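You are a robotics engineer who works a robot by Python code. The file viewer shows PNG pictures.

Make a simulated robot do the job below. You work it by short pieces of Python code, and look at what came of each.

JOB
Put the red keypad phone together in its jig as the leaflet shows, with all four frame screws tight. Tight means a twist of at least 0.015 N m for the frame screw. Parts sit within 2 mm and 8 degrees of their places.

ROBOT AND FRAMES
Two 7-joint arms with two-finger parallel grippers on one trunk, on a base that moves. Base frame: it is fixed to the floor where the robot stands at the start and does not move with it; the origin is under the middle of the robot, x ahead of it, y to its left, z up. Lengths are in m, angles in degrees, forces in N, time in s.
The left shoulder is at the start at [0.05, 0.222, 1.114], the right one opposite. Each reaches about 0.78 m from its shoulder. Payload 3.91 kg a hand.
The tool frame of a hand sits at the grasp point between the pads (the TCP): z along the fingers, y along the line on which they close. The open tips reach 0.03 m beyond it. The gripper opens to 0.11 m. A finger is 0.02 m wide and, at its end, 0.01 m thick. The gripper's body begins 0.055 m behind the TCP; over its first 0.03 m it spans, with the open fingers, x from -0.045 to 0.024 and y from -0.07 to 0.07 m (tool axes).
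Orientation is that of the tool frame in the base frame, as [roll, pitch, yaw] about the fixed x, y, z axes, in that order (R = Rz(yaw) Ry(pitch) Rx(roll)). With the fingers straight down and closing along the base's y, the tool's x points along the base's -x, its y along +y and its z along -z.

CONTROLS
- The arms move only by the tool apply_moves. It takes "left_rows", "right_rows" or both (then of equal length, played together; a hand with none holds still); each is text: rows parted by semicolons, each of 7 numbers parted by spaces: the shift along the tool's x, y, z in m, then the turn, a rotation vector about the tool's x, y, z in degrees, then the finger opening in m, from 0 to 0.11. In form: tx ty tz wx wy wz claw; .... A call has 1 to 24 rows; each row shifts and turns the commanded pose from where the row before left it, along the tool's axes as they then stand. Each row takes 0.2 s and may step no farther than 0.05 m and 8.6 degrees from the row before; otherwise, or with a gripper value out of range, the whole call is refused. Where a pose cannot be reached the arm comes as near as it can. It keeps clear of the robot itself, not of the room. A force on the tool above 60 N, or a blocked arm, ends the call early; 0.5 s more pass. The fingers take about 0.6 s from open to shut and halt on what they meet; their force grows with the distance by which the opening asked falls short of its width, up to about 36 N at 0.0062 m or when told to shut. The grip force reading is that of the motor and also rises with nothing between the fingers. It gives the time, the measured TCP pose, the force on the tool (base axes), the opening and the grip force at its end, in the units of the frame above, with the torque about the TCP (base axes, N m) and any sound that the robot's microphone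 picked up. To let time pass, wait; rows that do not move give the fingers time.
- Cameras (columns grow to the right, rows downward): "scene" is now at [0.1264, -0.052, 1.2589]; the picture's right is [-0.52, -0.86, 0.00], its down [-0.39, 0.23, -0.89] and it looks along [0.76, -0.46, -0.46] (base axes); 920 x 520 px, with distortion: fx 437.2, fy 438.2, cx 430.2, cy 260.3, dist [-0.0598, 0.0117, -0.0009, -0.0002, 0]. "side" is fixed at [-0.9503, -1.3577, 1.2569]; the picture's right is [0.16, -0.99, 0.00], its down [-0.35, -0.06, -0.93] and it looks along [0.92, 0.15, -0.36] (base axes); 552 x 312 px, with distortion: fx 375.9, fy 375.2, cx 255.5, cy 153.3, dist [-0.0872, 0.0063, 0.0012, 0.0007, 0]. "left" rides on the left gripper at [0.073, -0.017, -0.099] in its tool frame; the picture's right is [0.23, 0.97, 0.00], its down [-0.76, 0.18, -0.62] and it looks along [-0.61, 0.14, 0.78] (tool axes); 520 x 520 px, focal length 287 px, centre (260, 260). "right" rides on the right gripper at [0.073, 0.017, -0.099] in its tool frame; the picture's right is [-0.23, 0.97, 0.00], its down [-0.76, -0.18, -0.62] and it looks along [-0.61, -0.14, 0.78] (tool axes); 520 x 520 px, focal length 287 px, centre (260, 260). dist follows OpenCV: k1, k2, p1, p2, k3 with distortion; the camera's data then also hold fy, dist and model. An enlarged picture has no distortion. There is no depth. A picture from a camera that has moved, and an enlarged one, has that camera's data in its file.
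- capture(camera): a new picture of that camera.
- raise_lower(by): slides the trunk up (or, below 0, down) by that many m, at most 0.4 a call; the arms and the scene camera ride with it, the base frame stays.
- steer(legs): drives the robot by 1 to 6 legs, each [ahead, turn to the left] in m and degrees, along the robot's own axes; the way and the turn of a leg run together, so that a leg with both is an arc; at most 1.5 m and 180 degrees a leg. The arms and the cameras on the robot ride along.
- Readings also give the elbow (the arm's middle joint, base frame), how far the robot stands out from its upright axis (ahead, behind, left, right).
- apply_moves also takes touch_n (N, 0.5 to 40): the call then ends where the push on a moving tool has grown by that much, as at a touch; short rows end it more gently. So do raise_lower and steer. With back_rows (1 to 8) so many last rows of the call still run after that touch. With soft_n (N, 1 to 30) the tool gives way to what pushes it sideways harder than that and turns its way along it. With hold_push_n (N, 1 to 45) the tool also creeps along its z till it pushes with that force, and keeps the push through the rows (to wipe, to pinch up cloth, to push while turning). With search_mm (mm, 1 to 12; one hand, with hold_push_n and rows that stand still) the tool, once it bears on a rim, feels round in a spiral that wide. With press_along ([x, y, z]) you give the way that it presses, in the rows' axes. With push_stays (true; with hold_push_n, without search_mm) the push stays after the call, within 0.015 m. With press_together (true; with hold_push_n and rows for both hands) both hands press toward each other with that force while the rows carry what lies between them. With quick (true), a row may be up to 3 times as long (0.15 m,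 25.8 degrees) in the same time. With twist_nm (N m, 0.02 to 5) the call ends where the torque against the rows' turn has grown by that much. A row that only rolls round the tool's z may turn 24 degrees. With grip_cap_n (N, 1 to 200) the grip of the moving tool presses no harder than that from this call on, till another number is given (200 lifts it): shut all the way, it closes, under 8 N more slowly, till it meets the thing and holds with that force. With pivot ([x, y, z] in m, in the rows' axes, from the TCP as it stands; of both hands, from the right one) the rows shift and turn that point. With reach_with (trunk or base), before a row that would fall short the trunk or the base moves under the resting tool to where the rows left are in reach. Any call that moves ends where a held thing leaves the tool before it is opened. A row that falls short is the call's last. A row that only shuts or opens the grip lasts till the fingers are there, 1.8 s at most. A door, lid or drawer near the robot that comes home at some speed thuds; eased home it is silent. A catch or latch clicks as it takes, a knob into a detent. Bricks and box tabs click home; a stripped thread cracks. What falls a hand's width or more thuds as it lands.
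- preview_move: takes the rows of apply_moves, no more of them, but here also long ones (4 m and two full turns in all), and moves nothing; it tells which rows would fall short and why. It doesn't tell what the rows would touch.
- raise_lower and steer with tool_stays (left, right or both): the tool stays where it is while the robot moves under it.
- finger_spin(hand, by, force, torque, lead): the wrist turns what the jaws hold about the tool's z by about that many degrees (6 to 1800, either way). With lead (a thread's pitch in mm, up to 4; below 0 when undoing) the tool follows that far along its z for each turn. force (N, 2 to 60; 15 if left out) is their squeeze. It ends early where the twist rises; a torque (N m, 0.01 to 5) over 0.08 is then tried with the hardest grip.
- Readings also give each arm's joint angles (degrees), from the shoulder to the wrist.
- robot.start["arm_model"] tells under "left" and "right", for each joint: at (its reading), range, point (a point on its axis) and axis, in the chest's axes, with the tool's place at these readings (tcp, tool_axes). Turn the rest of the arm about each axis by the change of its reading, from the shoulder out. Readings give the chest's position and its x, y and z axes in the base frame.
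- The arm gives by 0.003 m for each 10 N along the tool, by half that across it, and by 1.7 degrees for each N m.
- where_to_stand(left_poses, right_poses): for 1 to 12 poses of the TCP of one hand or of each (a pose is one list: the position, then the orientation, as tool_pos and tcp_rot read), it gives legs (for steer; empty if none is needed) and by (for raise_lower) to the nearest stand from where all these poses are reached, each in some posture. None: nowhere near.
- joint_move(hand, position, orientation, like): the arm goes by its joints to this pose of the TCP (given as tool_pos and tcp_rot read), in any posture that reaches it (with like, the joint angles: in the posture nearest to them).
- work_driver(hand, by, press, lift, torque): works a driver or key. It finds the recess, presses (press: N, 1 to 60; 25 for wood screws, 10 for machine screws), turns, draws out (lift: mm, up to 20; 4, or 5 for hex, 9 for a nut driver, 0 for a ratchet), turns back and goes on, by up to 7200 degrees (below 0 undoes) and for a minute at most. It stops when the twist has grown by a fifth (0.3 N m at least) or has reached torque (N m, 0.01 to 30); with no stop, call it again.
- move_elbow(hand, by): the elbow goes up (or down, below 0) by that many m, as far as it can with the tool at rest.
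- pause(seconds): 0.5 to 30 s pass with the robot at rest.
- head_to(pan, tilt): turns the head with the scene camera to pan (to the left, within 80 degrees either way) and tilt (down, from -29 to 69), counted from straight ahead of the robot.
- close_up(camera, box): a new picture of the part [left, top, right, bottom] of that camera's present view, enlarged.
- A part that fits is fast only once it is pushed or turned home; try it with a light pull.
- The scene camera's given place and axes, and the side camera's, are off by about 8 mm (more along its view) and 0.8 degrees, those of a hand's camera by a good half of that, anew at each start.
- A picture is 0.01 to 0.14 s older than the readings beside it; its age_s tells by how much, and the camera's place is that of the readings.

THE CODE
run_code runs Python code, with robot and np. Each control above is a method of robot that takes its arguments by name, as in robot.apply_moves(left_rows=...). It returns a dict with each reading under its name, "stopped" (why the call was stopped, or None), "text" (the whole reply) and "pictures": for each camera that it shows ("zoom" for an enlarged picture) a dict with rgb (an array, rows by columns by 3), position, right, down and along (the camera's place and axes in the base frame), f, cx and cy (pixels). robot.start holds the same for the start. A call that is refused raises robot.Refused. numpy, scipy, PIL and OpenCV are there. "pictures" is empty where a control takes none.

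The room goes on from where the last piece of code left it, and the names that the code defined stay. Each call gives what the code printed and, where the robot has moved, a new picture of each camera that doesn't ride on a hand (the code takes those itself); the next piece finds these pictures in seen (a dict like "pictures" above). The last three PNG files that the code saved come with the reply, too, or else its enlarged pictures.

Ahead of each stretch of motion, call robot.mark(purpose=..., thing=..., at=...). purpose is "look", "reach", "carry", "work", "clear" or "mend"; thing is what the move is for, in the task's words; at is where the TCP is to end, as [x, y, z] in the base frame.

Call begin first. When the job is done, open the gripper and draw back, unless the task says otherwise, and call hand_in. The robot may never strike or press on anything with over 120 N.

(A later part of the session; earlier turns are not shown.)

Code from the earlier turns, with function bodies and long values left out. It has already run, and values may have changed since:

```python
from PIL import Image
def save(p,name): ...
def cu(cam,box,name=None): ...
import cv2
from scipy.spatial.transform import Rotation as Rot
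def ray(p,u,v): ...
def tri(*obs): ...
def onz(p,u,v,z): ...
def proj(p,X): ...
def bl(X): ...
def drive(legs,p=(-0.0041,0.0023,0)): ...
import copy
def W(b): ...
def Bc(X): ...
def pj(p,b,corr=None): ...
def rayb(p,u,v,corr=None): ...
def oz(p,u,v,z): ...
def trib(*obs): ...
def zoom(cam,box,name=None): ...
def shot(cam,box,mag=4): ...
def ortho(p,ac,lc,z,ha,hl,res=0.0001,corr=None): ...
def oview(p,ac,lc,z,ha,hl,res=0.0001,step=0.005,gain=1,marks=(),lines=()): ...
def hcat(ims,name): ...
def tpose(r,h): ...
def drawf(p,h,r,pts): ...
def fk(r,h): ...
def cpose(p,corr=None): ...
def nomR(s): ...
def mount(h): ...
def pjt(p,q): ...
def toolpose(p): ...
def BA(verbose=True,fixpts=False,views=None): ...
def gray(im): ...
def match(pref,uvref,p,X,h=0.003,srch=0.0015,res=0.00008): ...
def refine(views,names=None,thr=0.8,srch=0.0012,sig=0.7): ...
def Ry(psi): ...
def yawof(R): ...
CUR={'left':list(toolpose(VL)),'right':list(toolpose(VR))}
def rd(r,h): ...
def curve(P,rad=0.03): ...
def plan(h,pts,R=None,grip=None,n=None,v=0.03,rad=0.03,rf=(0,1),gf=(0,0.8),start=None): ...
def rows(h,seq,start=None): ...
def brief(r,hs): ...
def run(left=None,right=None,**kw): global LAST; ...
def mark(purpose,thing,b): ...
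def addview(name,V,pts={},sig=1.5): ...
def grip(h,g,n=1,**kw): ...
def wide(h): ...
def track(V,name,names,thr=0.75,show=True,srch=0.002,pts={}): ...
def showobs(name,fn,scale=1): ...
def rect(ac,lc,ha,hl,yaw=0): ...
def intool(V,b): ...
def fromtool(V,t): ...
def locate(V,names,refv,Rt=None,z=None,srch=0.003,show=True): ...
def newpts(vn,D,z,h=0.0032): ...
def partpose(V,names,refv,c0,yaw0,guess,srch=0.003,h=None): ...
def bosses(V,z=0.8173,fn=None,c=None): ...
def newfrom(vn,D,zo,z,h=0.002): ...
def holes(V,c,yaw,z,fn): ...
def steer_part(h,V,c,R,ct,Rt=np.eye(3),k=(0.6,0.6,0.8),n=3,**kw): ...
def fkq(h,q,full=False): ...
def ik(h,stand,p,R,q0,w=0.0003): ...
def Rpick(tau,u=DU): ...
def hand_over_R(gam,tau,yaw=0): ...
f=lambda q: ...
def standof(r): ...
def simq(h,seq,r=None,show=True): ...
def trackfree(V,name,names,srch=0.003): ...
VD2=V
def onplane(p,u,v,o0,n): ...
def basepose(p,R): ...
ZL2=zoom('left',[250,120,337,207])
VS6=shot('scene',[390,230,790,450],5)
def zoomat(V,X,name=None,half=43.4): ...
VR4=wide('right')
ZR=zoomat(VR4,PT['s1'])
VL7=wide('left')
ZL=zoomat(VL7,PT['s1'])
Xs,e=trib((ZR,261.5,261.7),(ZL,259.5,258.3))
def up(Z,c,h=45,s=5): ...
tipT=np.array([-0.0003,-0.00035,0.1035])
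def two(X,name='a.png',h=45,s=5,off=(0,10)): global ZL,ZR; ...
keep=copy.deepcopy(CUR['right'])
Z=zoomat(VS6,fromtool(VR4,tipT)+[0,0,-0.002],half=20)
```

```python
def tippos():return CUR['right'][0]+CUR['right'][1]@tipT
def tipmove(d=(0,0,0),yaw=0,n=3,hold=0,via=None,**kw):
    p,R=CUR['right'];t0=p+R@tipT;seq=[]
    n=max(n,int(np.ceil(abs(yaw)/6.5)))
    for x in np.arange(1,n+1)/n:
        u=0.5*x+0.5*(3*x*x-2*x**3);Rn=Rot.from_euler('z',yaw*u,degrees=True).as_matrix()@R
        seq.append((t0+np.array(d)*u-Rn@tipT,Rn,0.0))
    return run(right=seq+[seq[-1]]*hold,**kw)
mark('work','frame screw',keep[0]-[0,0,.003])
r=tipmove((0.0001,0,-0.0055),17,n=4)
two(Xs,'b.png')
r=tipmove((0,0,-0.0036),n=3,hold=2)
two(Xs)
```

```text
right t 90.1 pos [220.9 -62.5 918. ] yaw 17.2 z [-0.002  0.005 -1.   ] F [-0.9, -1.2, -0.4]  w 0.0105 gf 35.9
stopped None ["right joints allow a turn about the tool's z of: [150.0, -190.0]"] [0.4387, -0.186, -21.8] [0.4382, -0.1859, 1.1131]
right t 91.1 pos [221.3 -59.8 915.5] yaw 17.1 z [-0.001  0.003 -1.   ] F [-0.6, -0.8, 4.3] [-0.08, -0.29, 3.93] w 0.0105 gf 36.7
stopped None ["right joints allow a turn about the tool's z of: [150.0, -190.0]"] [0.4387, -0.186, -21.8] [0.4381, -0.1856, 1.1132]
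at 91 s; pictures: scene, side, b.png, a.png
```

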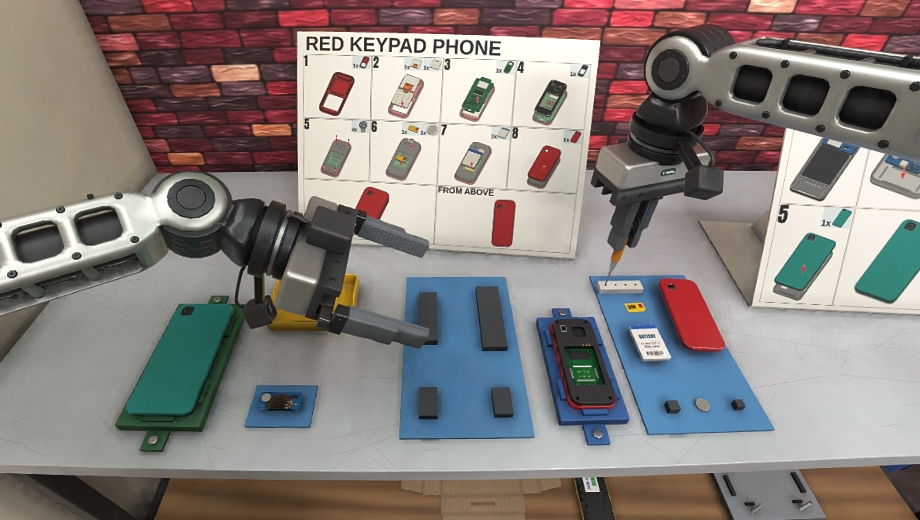

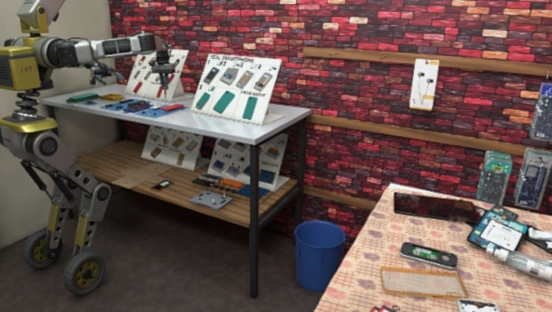

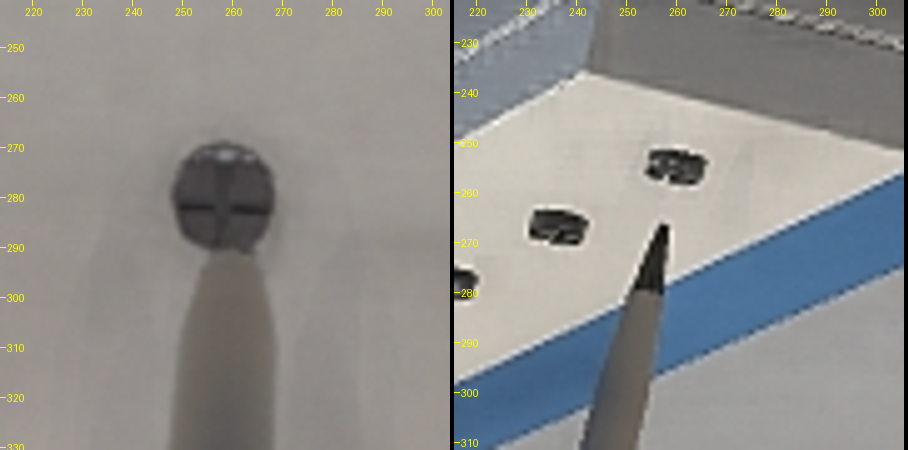

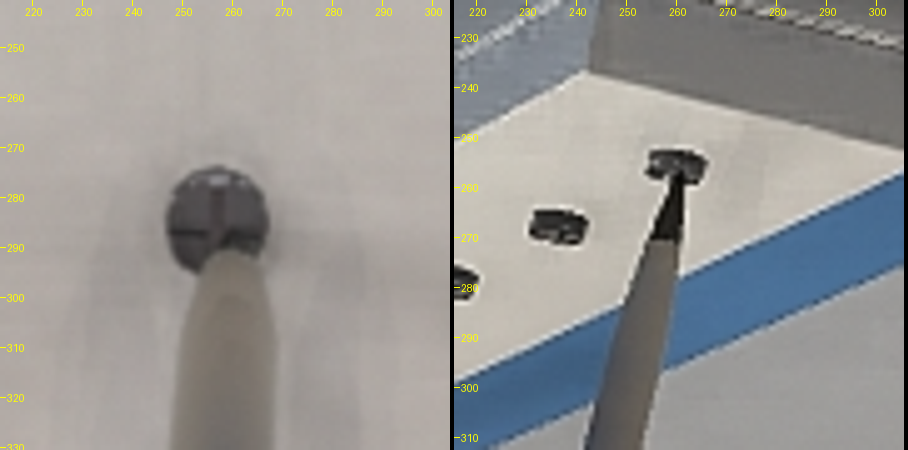

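```python
yR=CUR['right'][1][:,1];xR=CUR['right'][1][:,0]
r=tipmove(-0.0007*yR+0.0001*xR,n=2,hold=2)
two(Xs)
```

```text
right t 92.0 pos [221.3 -59.8 915.5] yaw 17.1 z [-0.001  0.003 -1.   ] F [-1.3, 0.3, 3.6] [-0.38, -0.22, 3.82] w 0.0105 gf 35.8
stopped None ["right joints allow a turn about the tool's z of: [150.0, -190.0]"] [0.4387, -0.186, -21.8] [0.4381, -0.1856, 1.1131]
at 92 s; pictures: scene, side, a.png
```

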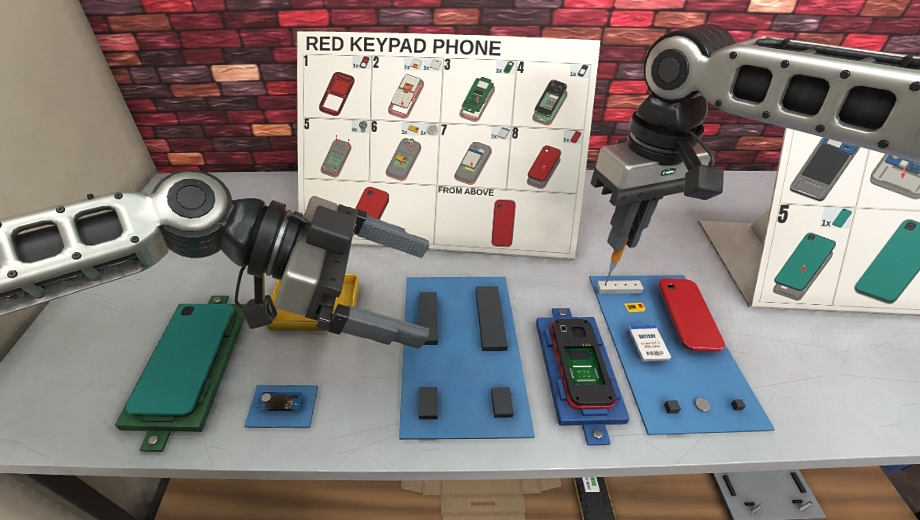

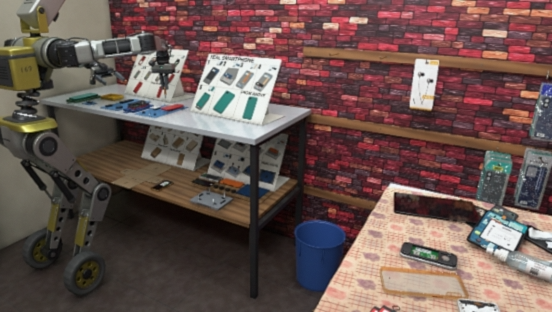

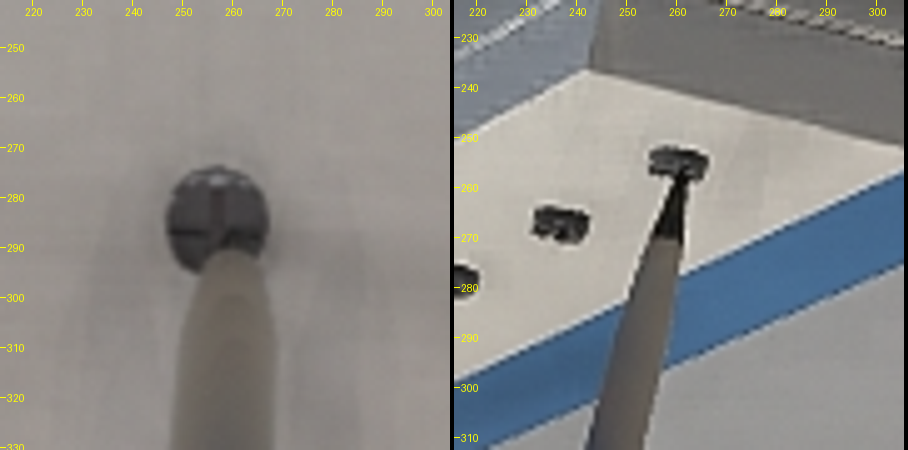

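```python
r=tipmove(0.00035*yR+np.array([0,0,0.0053]),n=3)
two(Xs,'b.png')
r=robot.work_driver(hand='right',by=30,press=5,lift=8);LAST=r;print(r['text'])
two(Xs,off=(-4,18))
```

```text
right t 92.9 pos [219.3 -60.5 919.2] yaw 17.1 z [-0.002  0.005 -1.   ] F [-0.8, 0.1, -0.3]  w 0.0105 gf 35.7
stopped None ["right joints allow a turn about the tool's z of: [150.0, -190.0]"] [0.4387, -0.186, -21.8] [0.4384, -0.1859, 1.1131]
t: 135.8
left_tool_pos: [0.8605, -0.3112, 0.9347]
left_tcp_rot: [179.6, 64.8, 67.9]
left_wrist_force: [-0.7, -0.5, 0.5]
left_torque: [-0.01, -0.01, -0.02]
left_grip_width: 0.11
left_grip_force: 0.1
left_joint angles: [71.4, 48.5, -84.2, 102.1, 132.6, -39.8, -66.5]
left_elbow: [0.8347, 0.1215, 1.0486]
right_tool_pos: [0.8604, -0.6061, 0.9159]
right_tcp_rot: [179.8, -0.6, 86.9]
right_wrist_force: [0.6, 0.0, -0.4]
right_torque: [-0.02, 0.01, 0.0]
right_grip_width: 0.0105
right_grip_force: 35.9
right_joint angles: [86.6, 36.1, -85.7, 70.9, 87.2, -90.9, 105.7]
right_elbow: [0.5748, -0.6501, 1.0998]
trunk travel left (down, up): [-0.355, 0.127]
robot x, y, heading: [0.4387, -0.186, -21.8]
stands out: [0.611, 0.293, 0.496, 0.445]
chest position: [0.4389, -0.1849, 1.1125]
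chest axes: [[0.9276, -0.3736, 0.0], [0.3736, 0.9276, 0.0], [0.0, 0.0, 1.0]]
head pan, tilt: [0.0, 41.9]
turned: 28.0
at 136 s; pictures: scene, side, b.png, a.png
```

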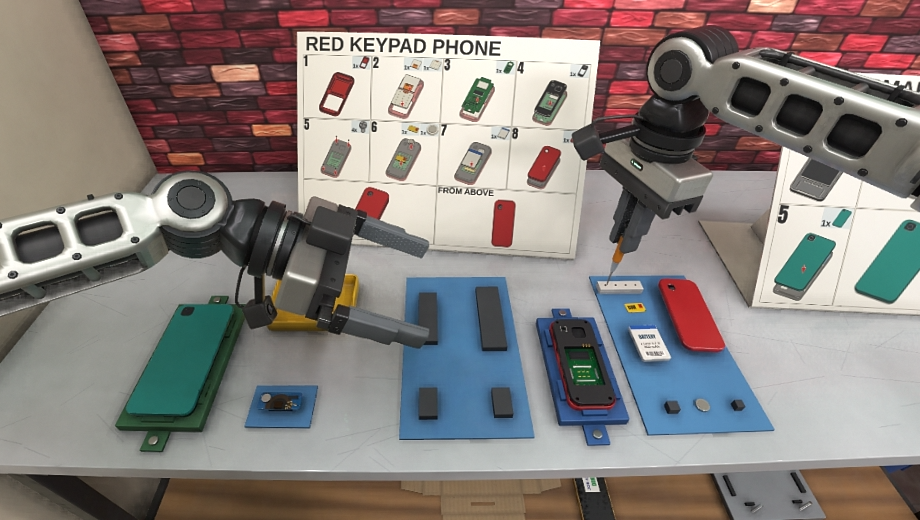

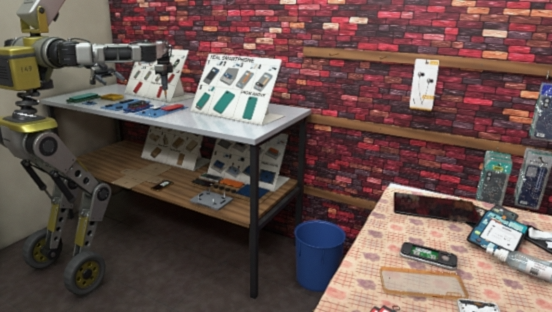

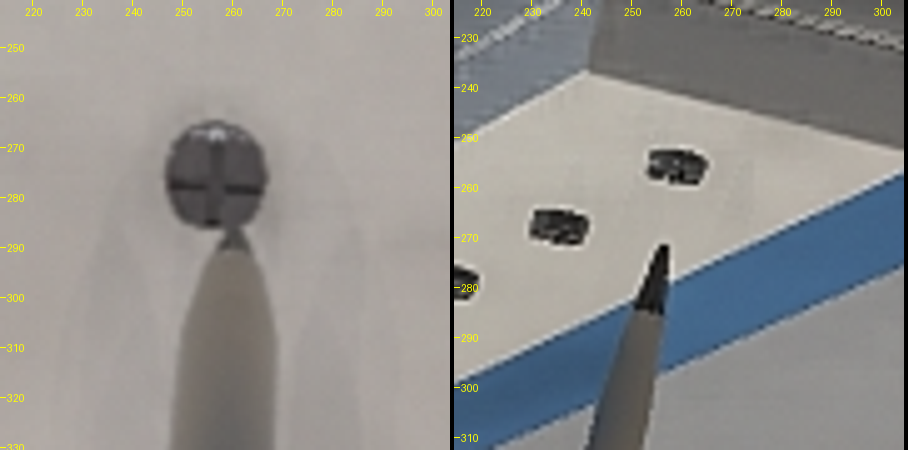

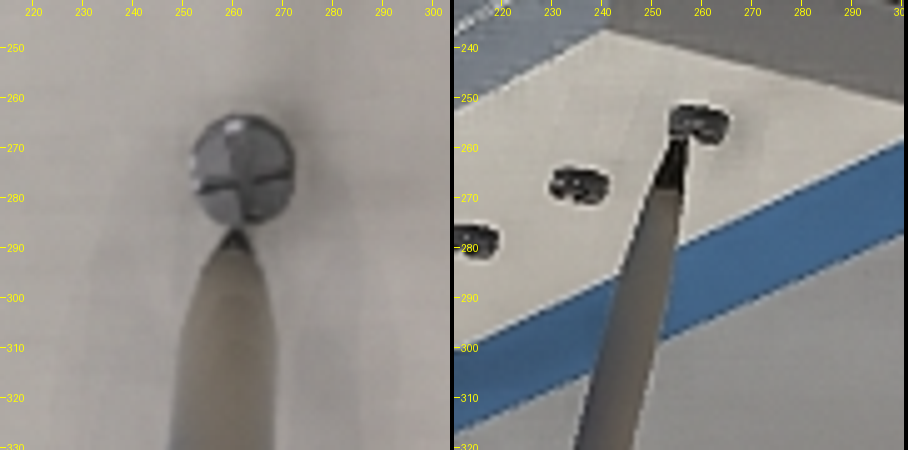

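```python
CUR['right']=list(rd(LAST,'right'));print(yawof(CUR['right'][1]),CUR['right'][1][:,2])
mark('mend','frame screw',CUR['right'][0]+[0,0,.002])
p,R=CUR['right'];t0=p+R@tipT;Rn=Ry(yawof(R))
run(right=[(t0+[0,0,0.0016]-R@tipT,R,0.0),(t0+[0.0005,0.0007,0.0028]-Rn@tipT,Rn,0.0),(t0+[0.00095,0.0013,0.003]-Rn@tipT,Rn,0.0),(t0+[0.00095,0.0013,0.003]-Rn@tipT,Rn,0.0)])
def two(X,name='a.png',h=30,s=10,off=(-2,10)):
    global ZR,ZL
    ZL=zoomat(VL7,X)
    ZR=zoom('right',[210,122,297,209]);ZR['e']=np.zeros(6)
    hcat([up(ZR,pjt(ZR,tipT),h,s),up(ZL,pj(ZL,X)+off,h,s)],name)
two(Xs)
```

```text
-71.62005603902098 [ 0.      0.011  -0.9999]
right t 136.9 pos [221.7 -61.3 918.6] yaw -71.5 z [-0.003  0.003 -1.   ] F [-0.2, 0.1, 0.7]  w 0.0105 gf 36.2
stopped None ["right joints allow a turn about the tool's z of: [60.0, -270.0]"] [0.4387, -0.186, -21.8] [0.4383, -0.1865, 1.1152]
at 137 s; pictures: scene, side, a.png
```

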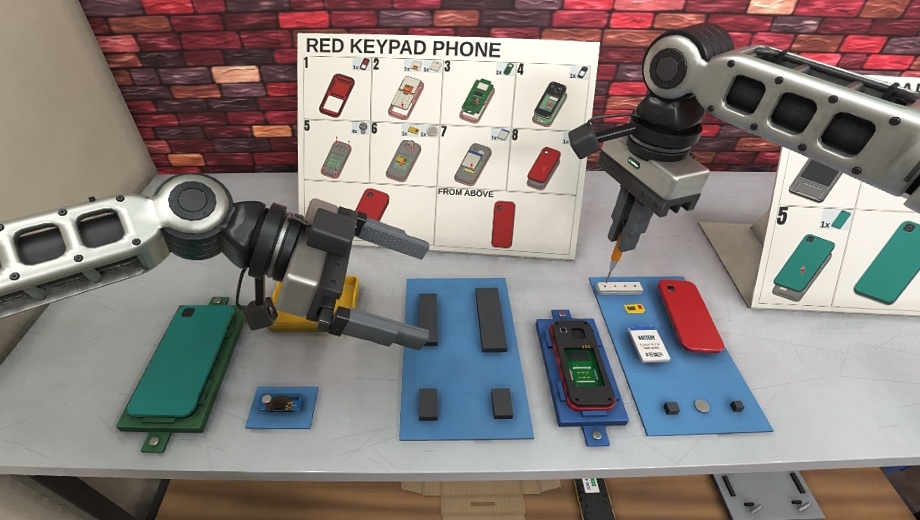

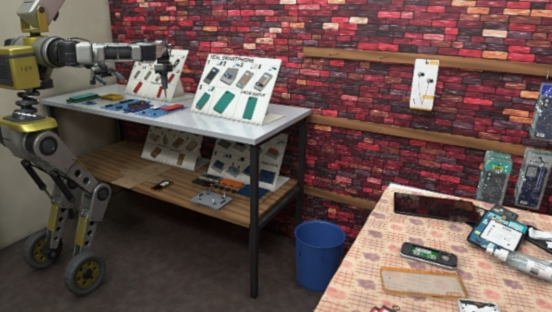

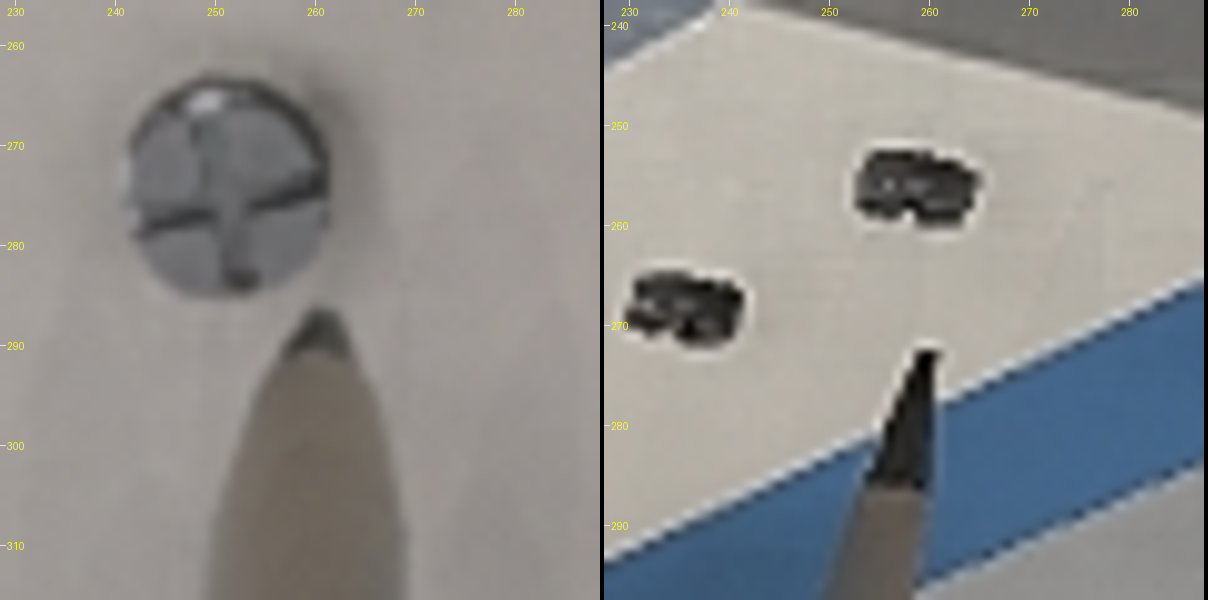

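```python
TIPR=(260.3,288.4)
def offs(sR,sL,tL,tR=None):
    Xs_,e1=trib((ZR,*sR),(ZL,*sL));Xt_,e2=trib((ZR,*(tR or TIPR)),(ZL,*tL))
    # solve for the offset only, so that camera errors cancel
    J=np.concatenate([np.stack([(pj(Z,Xt_+d*1e-4)-pj(Z,Xt_))/1e-4 for d in np.eye(3)],1) for Z in(ZR,ZL)])
    b=np.r_[np.array(sR)-(tR or TIPR),np.array(sL)-tL];d=np.linalg.lstsq(J,b,rcond=None)[0]
    print('screw - tip',(d*1000).round(2),'resid px',(J@d-b).round(2));return d
d=offs((251.4,275.9),(258.2,258.7),(259.8,272.6))
r=tipmove(d*[0.85,0.85,1]+[0,0,0.001],n=3,hold=1)
two(Xs)
```

```text
screw - tip [-1.22  0.47 -2.55] resid px [-0.13  0.04  0.24  0.03]
right t 137.8 pos [221.4 -60.2 916.8] yaw -71.5 z [-0.001  0.003 -1.   ] F [-0.4, -0.9, -0.6]  w 0.0105 gf 36.5
stopped None ["right joints allow a turn about the tool's z of: [60.0, -270.0]"] [0.4387, -0.186, -21.8] [0.4383, -0.1865, 1.1152]
at 138 s; pictures: scene, side, a.png
```

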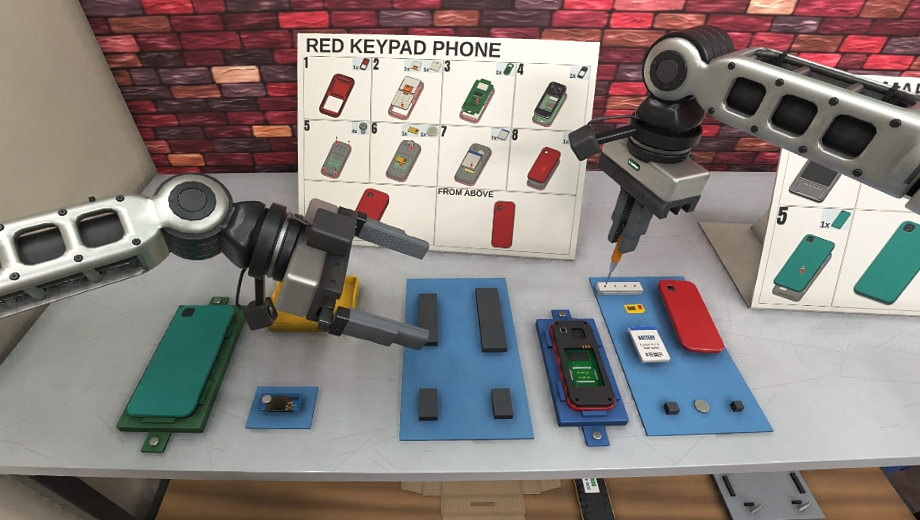

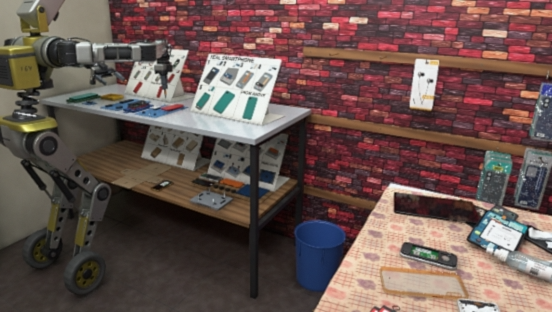

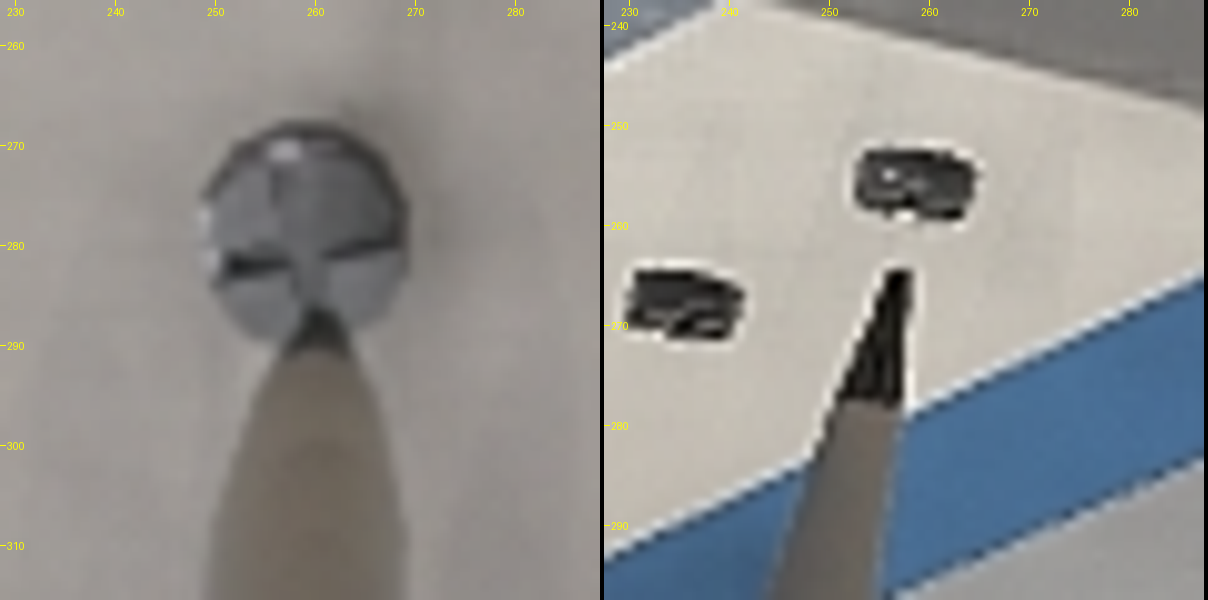

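```python
d=offs((259.1,280.1),(258.0,258.2),(257.0,264.4))
r=tipmove(d+[0,0,0.0007],yaw=10,n=3,hold=1)
two(Xs)
```

```text
screw - tip [-0.25  0.58 -1.13] resid px [-0.16  0.05  0.3   0.03]
right t 138.7 pos [220.4 -59.7 915.5] yaw -61.7 z [-0. -0. -1.] F [0.1, 0.7, 0.5]  w 0.0105 gf 36.0
stopped None ["right joints allow a turn about the tool's z of: [70.0, -260.0]"] [0.4387, -0.186, -21.8] [0.4383, -0.1865, 1.1152]
at 139 s; pictures: scene, side, a.png
```

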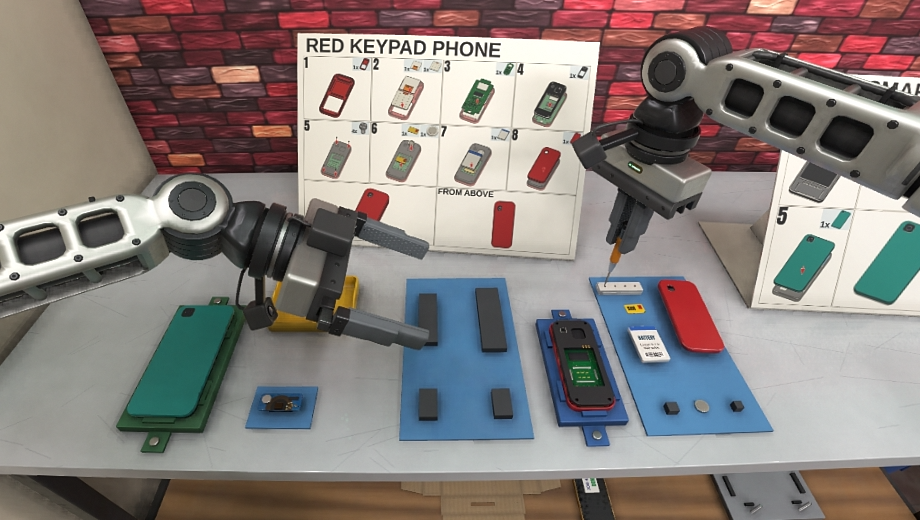

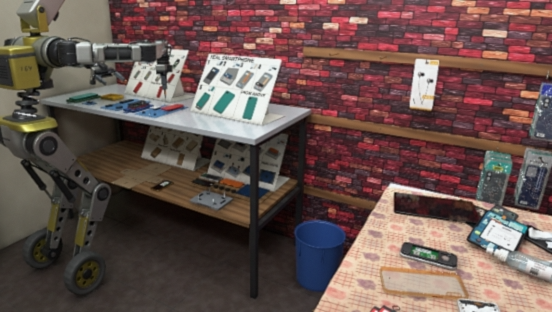

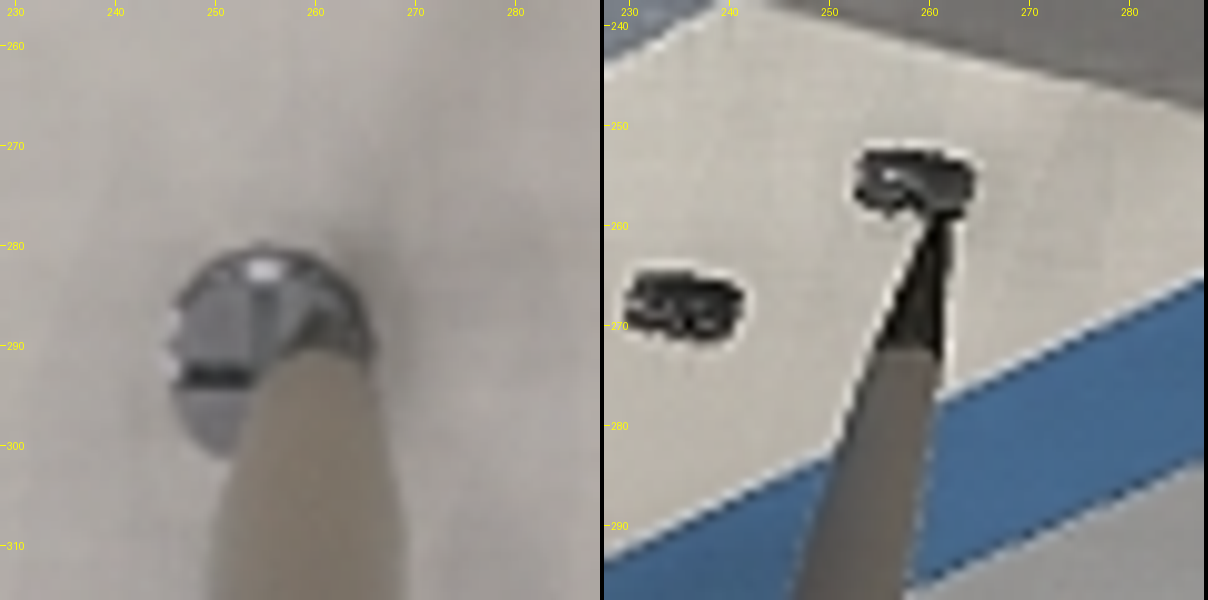

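```python
from scipy.ndimage import map_coordinates,gaussian_filter
def lum(Z):return Z['rgb'].astype(float).mean(2)
def screwR(Z,guess=None,rad=10.3):
    g=gaussian_filter(lum(Z),0.6);an=np.radians(np.arange(175,366,6));best=None
    c0=np.array(guess or TIPR)-[0,3.1]
    def score(c):
        ux,uy=np.cos(an),np.sin(an)
        o=map_coordinates(g,[c[1]+(rad+1.0)*.94*uy,c[0]+(rad+1.0)*ux],order=1);i=map_coordinates(g,[c[1]+(rad-1.0)*.94*uy,c[0]+(rad-1.0)*ux],order=1)
        return np.sqrt(np.clip(o-i,0,None)).mean()
    for R_,st in((30,1.0),(1,0.1)):
        C=[c0+[x,y] for x in np.arange(-R_,R_+.01,st) for y in np.arange(-R_*1.5,R_*.5+.01,st)] if R_>1 else [c0+[x,y] for x in np.arange(-1,1.01,st) for y in np.arange(-1,1.01,st)]
        s=[score(c) for c in C];c0=C[int(np.argmax(s))]
    return c0+[0,3.1],max(s)
def bitL(Z,guess):
    "centre of the line where the black bit meets the shaft"
    g=gaussian_filter(lum(Z),0.5);dv=np.array([-0.22,0.975]);du=np.array([0.975,0.22]);best=None
    def smp(c,u,v):
        P=c[None,None]+np.array(u)[:,None,None]*du+np.array(v)[None,:,None]*dv;return map_coordinates(g,[P[...,1],P[...,0]],order=1)
    def sc(c):return smp(c,[-1.5,0,1.5],[1.2,2,3]).mean()-2*smp(c,[-1.5,0,1.5],[-1.2,-2,-3,-5]).mean()
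    C=[np.array(guess)+[x,y] for x in np.arange(-14,14.1,1) for y in np.arange(-22,22.1,1)];c=C[int(np.argmax([sc(c) for c in C]))]
    for it in range(2):
        v=np.arange(-3,3.01,.1);pr=smp(c,[-1,0,1],v).mean(0);mid=(pr[:8].mean()+pr[-8:].mean())/2;c=c+dv*v[np.argmax(pr>mid)]
        u=np.arange(-6,6.01,.1);pr=smp(c,u,[-2,-3,-4]).mean(1);lo=pr.min();th_l=(lo+min(pr[:10].mean(),pr[-10:].mean()))/2;k=np.where(pr<th_l)[0];c=c+du*(u[k[0]]+u[k[-1]])/2
    return c
def screwL(Z,guess):
    g=lum(Z);x0,y0=int(guess[0]),int(guess[1]);sub=cv2.resize(g[y0-10:y0+1,x0-10:x0+11],None,fx=10,fy=10,interpolation=cv2.INTER_LINEAR)
    m=sub<(np.median(sub[:15])+60)/2;ys,xs=np.where(m);
    x=(np.percentile(xs,1)+np.percentile(xs,99))/20+x0-10-.45;y=np.percentile(ys,2)/10+y0-10-.45
    return np.array([x-0.35,y+5.9])
BITV=np.array([2.9,-13.7])
def meas(X,name=None,h=0.001):
    global ZR,ZL,SL_,BL_
    ZL=zoomat(VL7,X);ZR=zoom('right',[210,122,297,209]);ZR['e']=np.zeros(6)
    sR,q=screwR(ZR);SL_=screwL(ZL,pj(ZL,X));BL_=bitL(ZL,pj(ZL,X+[0,0,h])-BITV)
    print('R',sR.round(1),round(q,1),'L',SL_.round(1),(BL_+BITV).round(1),end=' ')
    d=offs(sR,SL_,BL_+BITV)
    if name:hcat([up(ZR,pjt(ZR,tipT),30,10),up(ZL,pj(ZL,X)+[-2,10],30,10)],name)
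    return d
for i in range(3):d=meas(Xs,'a.png')
```

```text
R [255.7 292.7] 6.0 L [258.3 258.6] [263.1 245.6] screw - tip [-0.58  0.42  2.89] resid px [ 0.21 -0.02 -0.36 -0.07]
R [255.7 292.7] 5.9 L [258.3 258.6] [263.1 245.5] screw - tip [-0.58  0.44  2.94] resid px [ 0.22 -0.02 -0.37 -0.07]
R [255.7 292.7] 6.1 L [258.3 258.6] [263.1 245.5] screw - tip [-0.58  0.44  2.94] resid px [ 0.22 -0.02 -0.37 -0.07]
at 139 s; pictures: a.png
```

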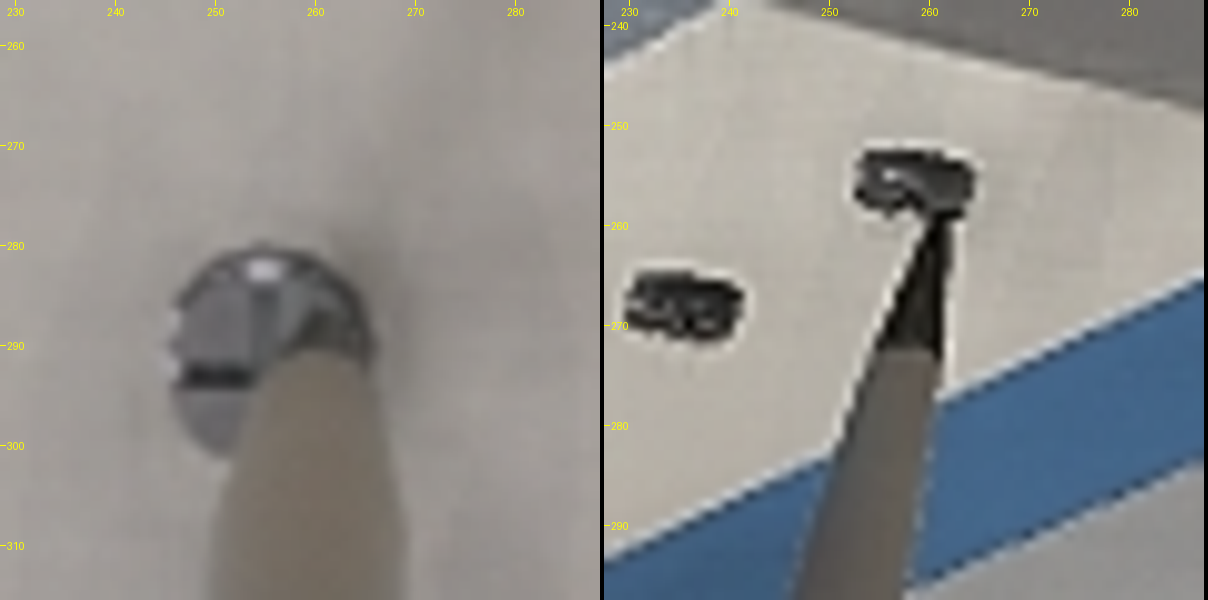

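```python
def bitL(Z,guess,ymin=0):
    g=gaussian_filter(lum(Z),0.5);dv=np.array([-0.22,0.975]);du=np.array([0.975,0.22])
    def smp(c,u,v):
        P=c[None,None]+np.array(u)[:,None,None]*du+np.array(v)[None,:,None]*dv;return map_coordinates(g,[P[...,1],P[...,0]],order=1)
    def sc(c):
        sh=smp(c,[-1.5,0,1.5],[1.2,2,3,5,8,12]);dk=smp(c,[-1,0,1],[-1.2,-2,-3,-4.5,-6])
        return min(sh[:,:3].mean(),110)-2*dk.mean()-sh.std()
    C=[np.array(guess)+[x,y] for x in np.arange(-14,14.1,1) for y in np.arange(-22,22.1,1) if guess[1]+y>ymin];c=C[int(np.argmax([sc(c) for c in C]))]
    for it in range(2):
        v=np.arange(-3,3.01,.1);pr=smp(c,[-1,0,1],v).mean(0);mid=(pr[:8].mean()+pr[-8:].mean())/2;c=c+dv*v[np.argmax(pr>mid)]
        u=np.arange(-6,6.01,.1);pr=smp(c,u,[-2,-3,-4]).mean(1);lo=pr.min();th_l=(lo+min(pr[:10].mean(),pr[-10:].mean()))/2;k=np.where(pr<th_l)[0];c=c+du*(u[k[0]]+u[k[-1]])/2
    return c
def meas(X,name=None,h=0.001):
    global ZR,ZL,SL_,BL_
    ZL=zoomat(VL7,X);ZR=zoom('right',[210,122,297,209]);ZR['e']=np.zeros(6)
    sR,q=screwR(ZR);SL_=screwL(ZL,pj(ZL,X));BL_=bitL(ZL,pj(ZL,X+[0,0,h])-BITV,SL_[1]+7)
    print('R',sR.round(1),round(q,1),'L',SL_.round(1),(BL_+BITV).round(1),end=' ')
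    d=offs(sR,SL_,BL_+BITV)
    if name:hcat([up(ZR,pjt(ZR,tipT),30,10),up(ZL,pj(ZL,X)+[-2,10],30,10)],name)
    return d
for i in range(2):d=meas(Xs)
Image.new('RGB',(8,8)).save('a.png')
```

```text
R [255.7 292.7] 6.0 L [258.3 258.6] [261.  258.5] screw - tip [-0.4  -0.68 -0.03] resid px [ 0.08 -0.01 -0.14 -0.03]
R [255.7 292.7] 6.2 L [258.3 258.6] [261.  258.5] screw - tip [-0.4  -0.68 -0.03] resid px [ 0.08 -0.01 -0.14 -0.03]
at 139 s; pictures: a.png
```

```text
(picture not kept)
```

```python
def quiet(f,*a,**k):
    import io,contextlib
    with contextlib.redirect_stdout(io.StringIO()):return f(*a,**k)
def creep(X,d,h=0.0005,tol=0.0001,gain=0.6,nmax=6,m=None):
    m=m or meas
    for i in range(nmax):
        if np.linalg.norm(d[:2])<tol and -d[2]<h+0.0006:break
        mv=np.r_[d[:2]*gain,(d[2]+h)*0.8 if abs(d[2]+h)>0.00025 else 0]
        r=quiet(tipmove,mv,n=1,hold=1);print('cmd',(mv*1000).round(2),'F',r['right_wrist_force'],end=' | ')
        d=m(X)
    return d
d=creep(Xs,d)
d=meas(Xs,'a.png')
```

```text
cmd [-0.24 -0.41  0.38] F [0.5, -0.6, -0.7] | R [255.8 292.5] 6.2 L [258.3 258.6] [261.  258.7] screw - tip [-0.4  -0.66 -0.05] resid px [ 0.05 -0.   -0.08 -0.01]
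cmd [-0.24 -0.39  0.36] F [-0.1, 0.1, 0.2] | R [266.8 282.9] 6.2 L [259.  258.6] [253.5 263.3] screw - tip [ 0.69  0.48 -1.06] resid px [ 0.21 -0.02 -0.37 -0.07]
cmd [ 0.41  0.29 -0.45] F [0.4, -0.5, 1.0] | R [260.5 287.8] 6.0 L [258.3 258.6] [258.  260.3] screw - tip [ 0.02 -0.06 -0.35] resid px [-0.06  0.01  0.1   0.02]
R [260.5 287.8] 6.1 L [258.3 258.6] [257.9 260.3] screw - tip [ 0.02 -0.05 -0.35] resid px [-0.04  0.    0.06  0.01]
at 140 s; pictures: scene, side, a.png
```

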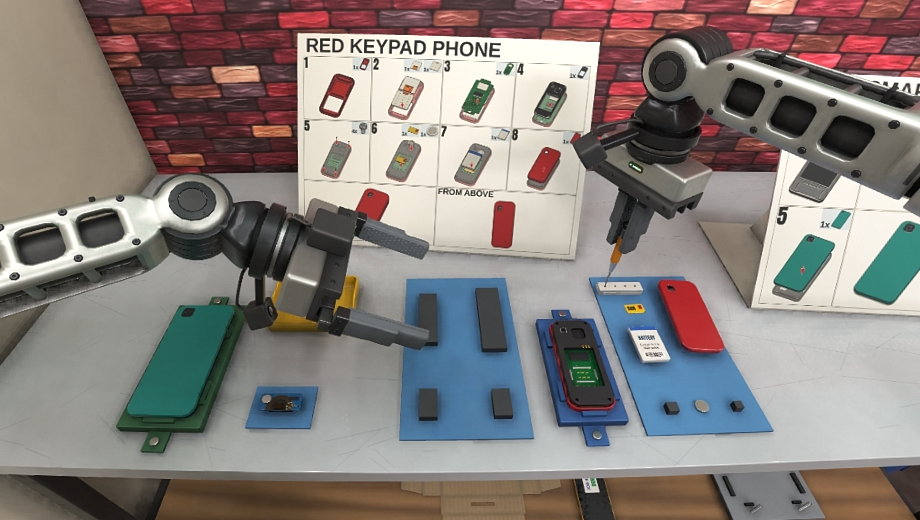

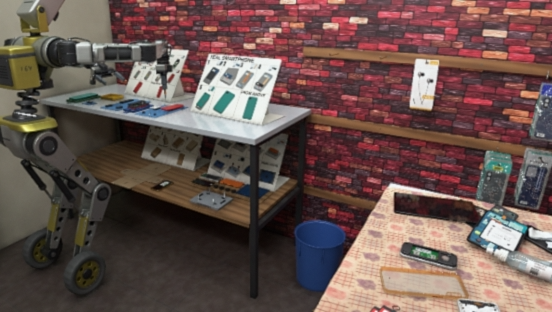

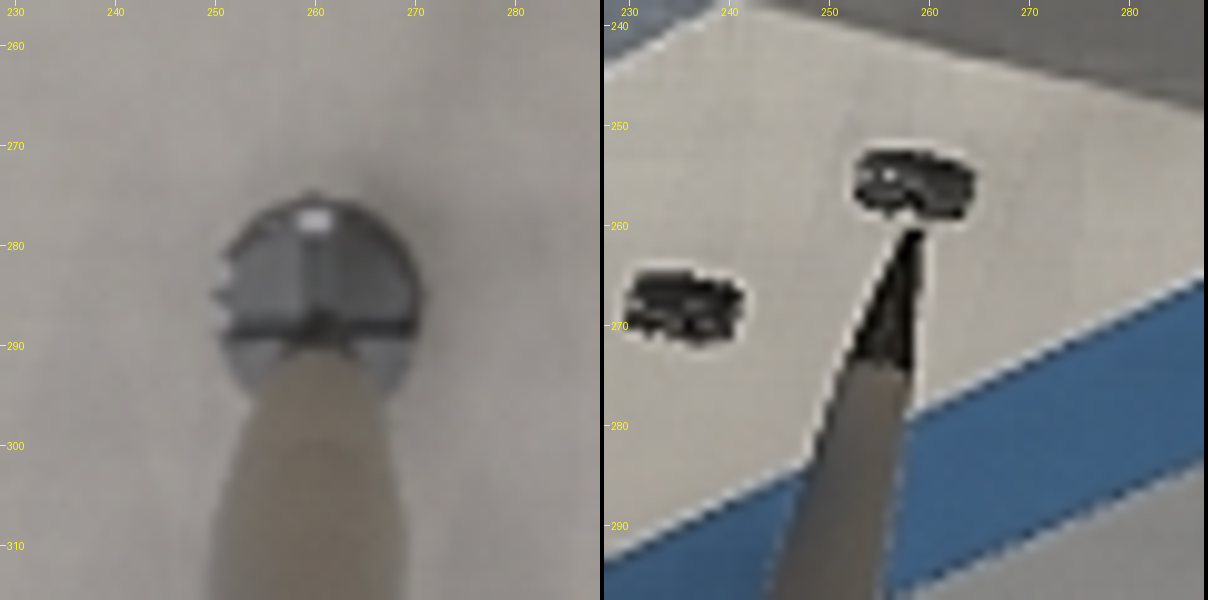

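```python
mark('work','frame screw',CUR['right'][0]-[0,0,.002])
r=tipmove((0,0,-0.002),n=3,hold=2)
d=meas(Xs,'a.png',h=-0.0005)
```

```text
right t 141.5 pos [221.1 -58.9 914.9] yaw -61.8 z [-0. -0. -1.] F [1.3, -0.3, 2.6] [0.07, 0.37, 2.38] w 0.0105 gf 36.1
stopped None ["right joints allow a turn about the tool's z of: [70.0, -260.0]"] [0.4387, -0.186, -21.8] [0.4381, -0.1863, 1.1152]
R [259.5 289.9] 6.1 L [259.  258.3] [259.4 256.8] screw - tip [-0.05 -0.08  0.31] resid px [ 0.16 -0.02 -0.28 -0.05]
at 142 s; pictures: scene, side, a.png
```

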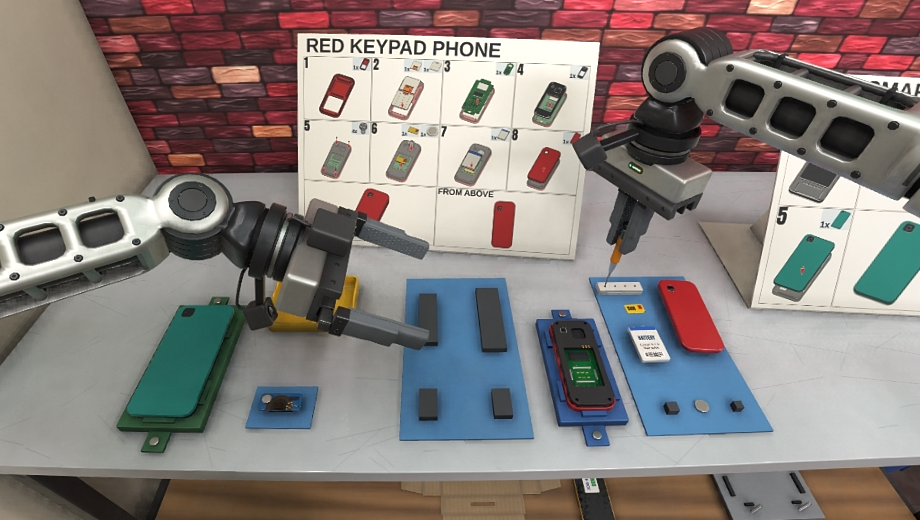

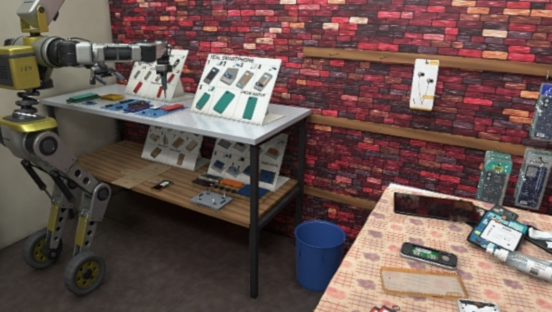

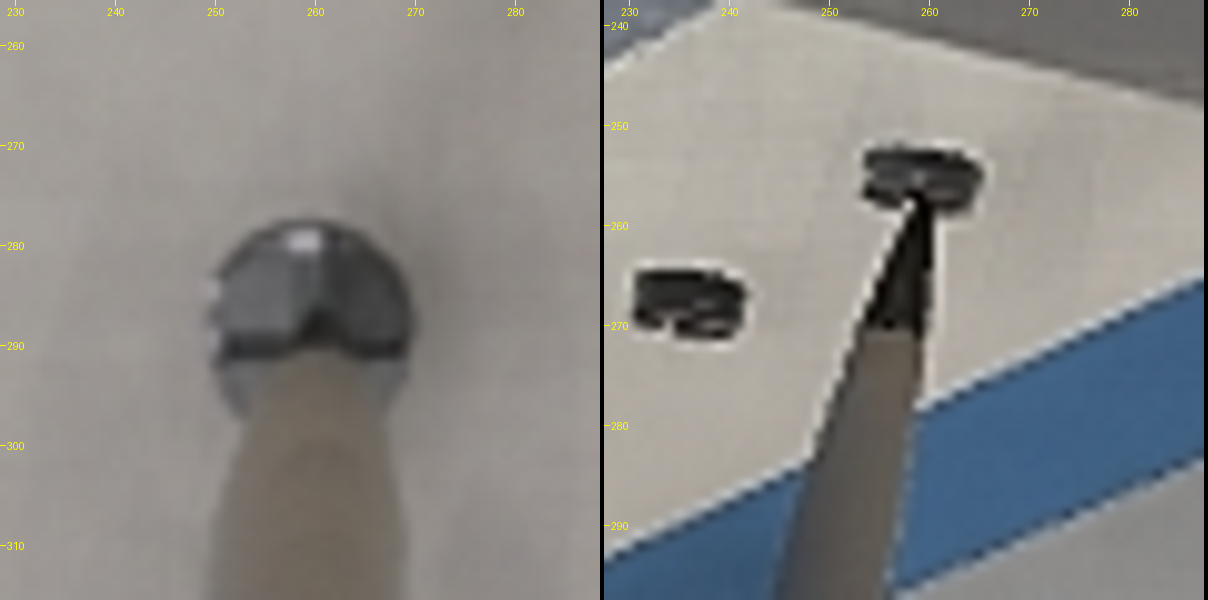

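```python
r=tipmove((0,0,-0.001),yaw=30,n=5,hold=2);print(r['right_torque'])
d=meas(Xs,'a.png',h=-0.0005)
```

```text
right t 143.0 pos [220.6 -59.7 914.9] yaw -31.4 z [-0.004  0.    -1.   ] F [-0.1, -0.3, 5.2] [-0.09, -0.43, 4.45] w 0.0105 gf 36.0
stopped None ["right joints allow a turn about the tool's z of: [100.0, -230.0]"] [0.4387, -0.186, -21.8] [0.4379, -0.1862, 1.1152]
[-0.02, 0.03, -0.02]
R [258.2 296.3] 5.5 L [260.6 257.8] [259.9 255. ] screw - tip [ 0.47 -0.79  0.29] resid px [ 0.22  0.12 -0.42 -0.17]
at 143 s; pictures: scene, side, a.png
```

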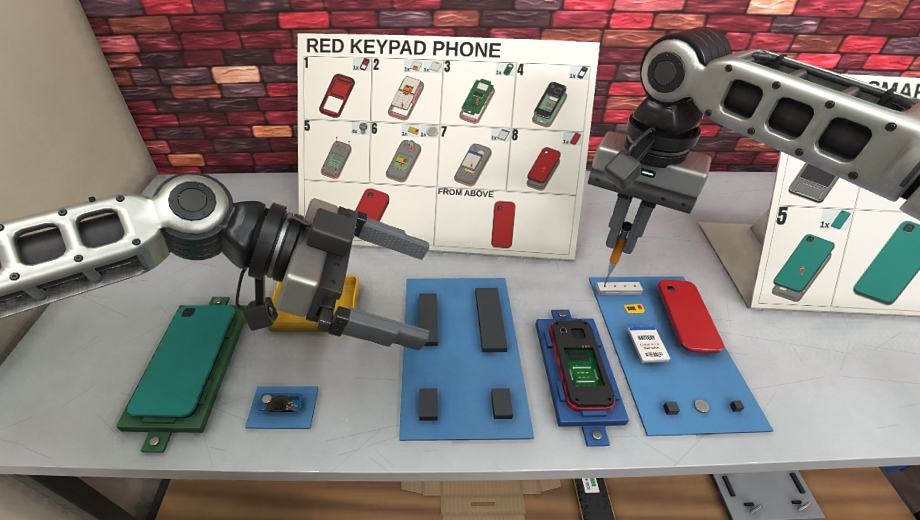

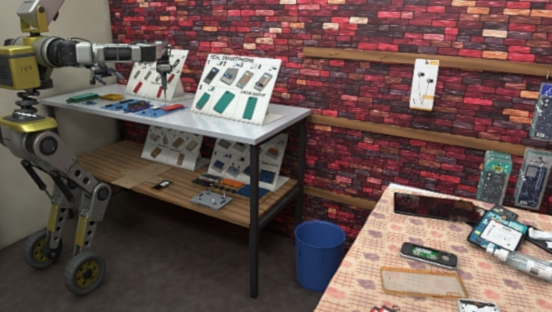

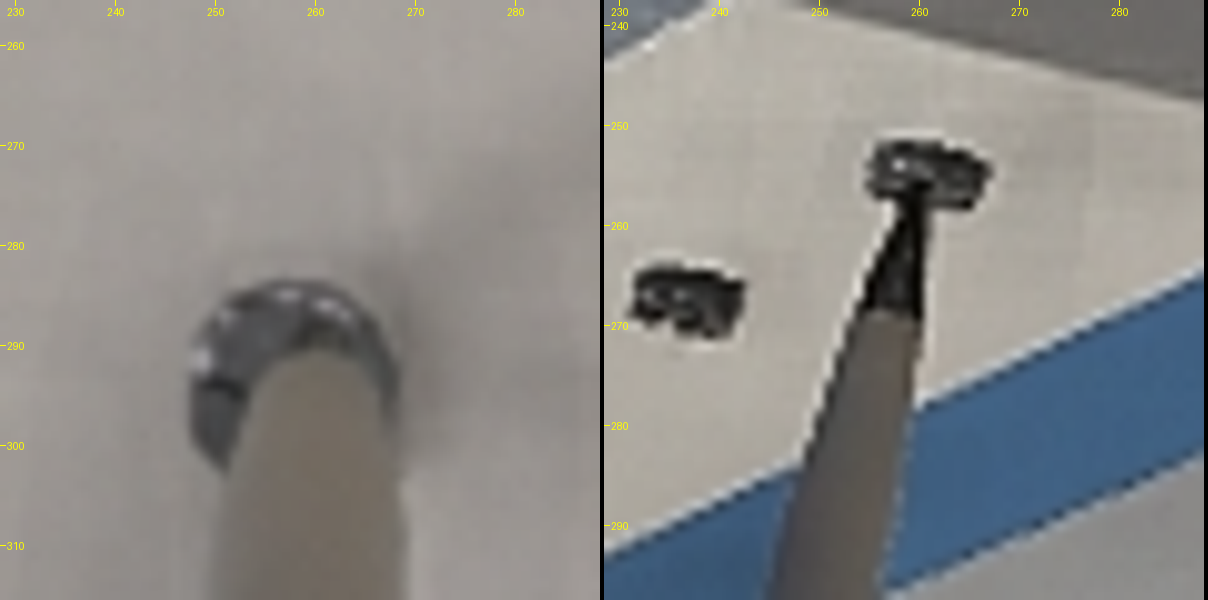

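```python
mark('mend','frame screw',CUR['right'][0]+[0,0,.003])
r=tipmove((0.0002,-0.0004,0.0038),n=3,hold=1)
d=meas(Xs,'a.png')
```

```text
right t 144.4 pos [220.2 -59.9 916.7] yaw -31.4 z [-0.001  0.001 -1.   ] F [1.1, 0.4, 0.6]  w 0.0105 gf 36.0
stopped None ["right joints allow a turn about the tool's z of: [100.0, -230.0]"] [0.4387, -0.186, -21.8] [0.4387, -0.1861, 1.1086]
R [258.7 284.3] 6.0 L [258.  259.8] [257.6 264.1] screw - tip [-0.24 -0.02 -0.89] resid px [ 0.24  0.13 -0.46 -0.19]
at 144 s; pictures: scene, side, a.png
```

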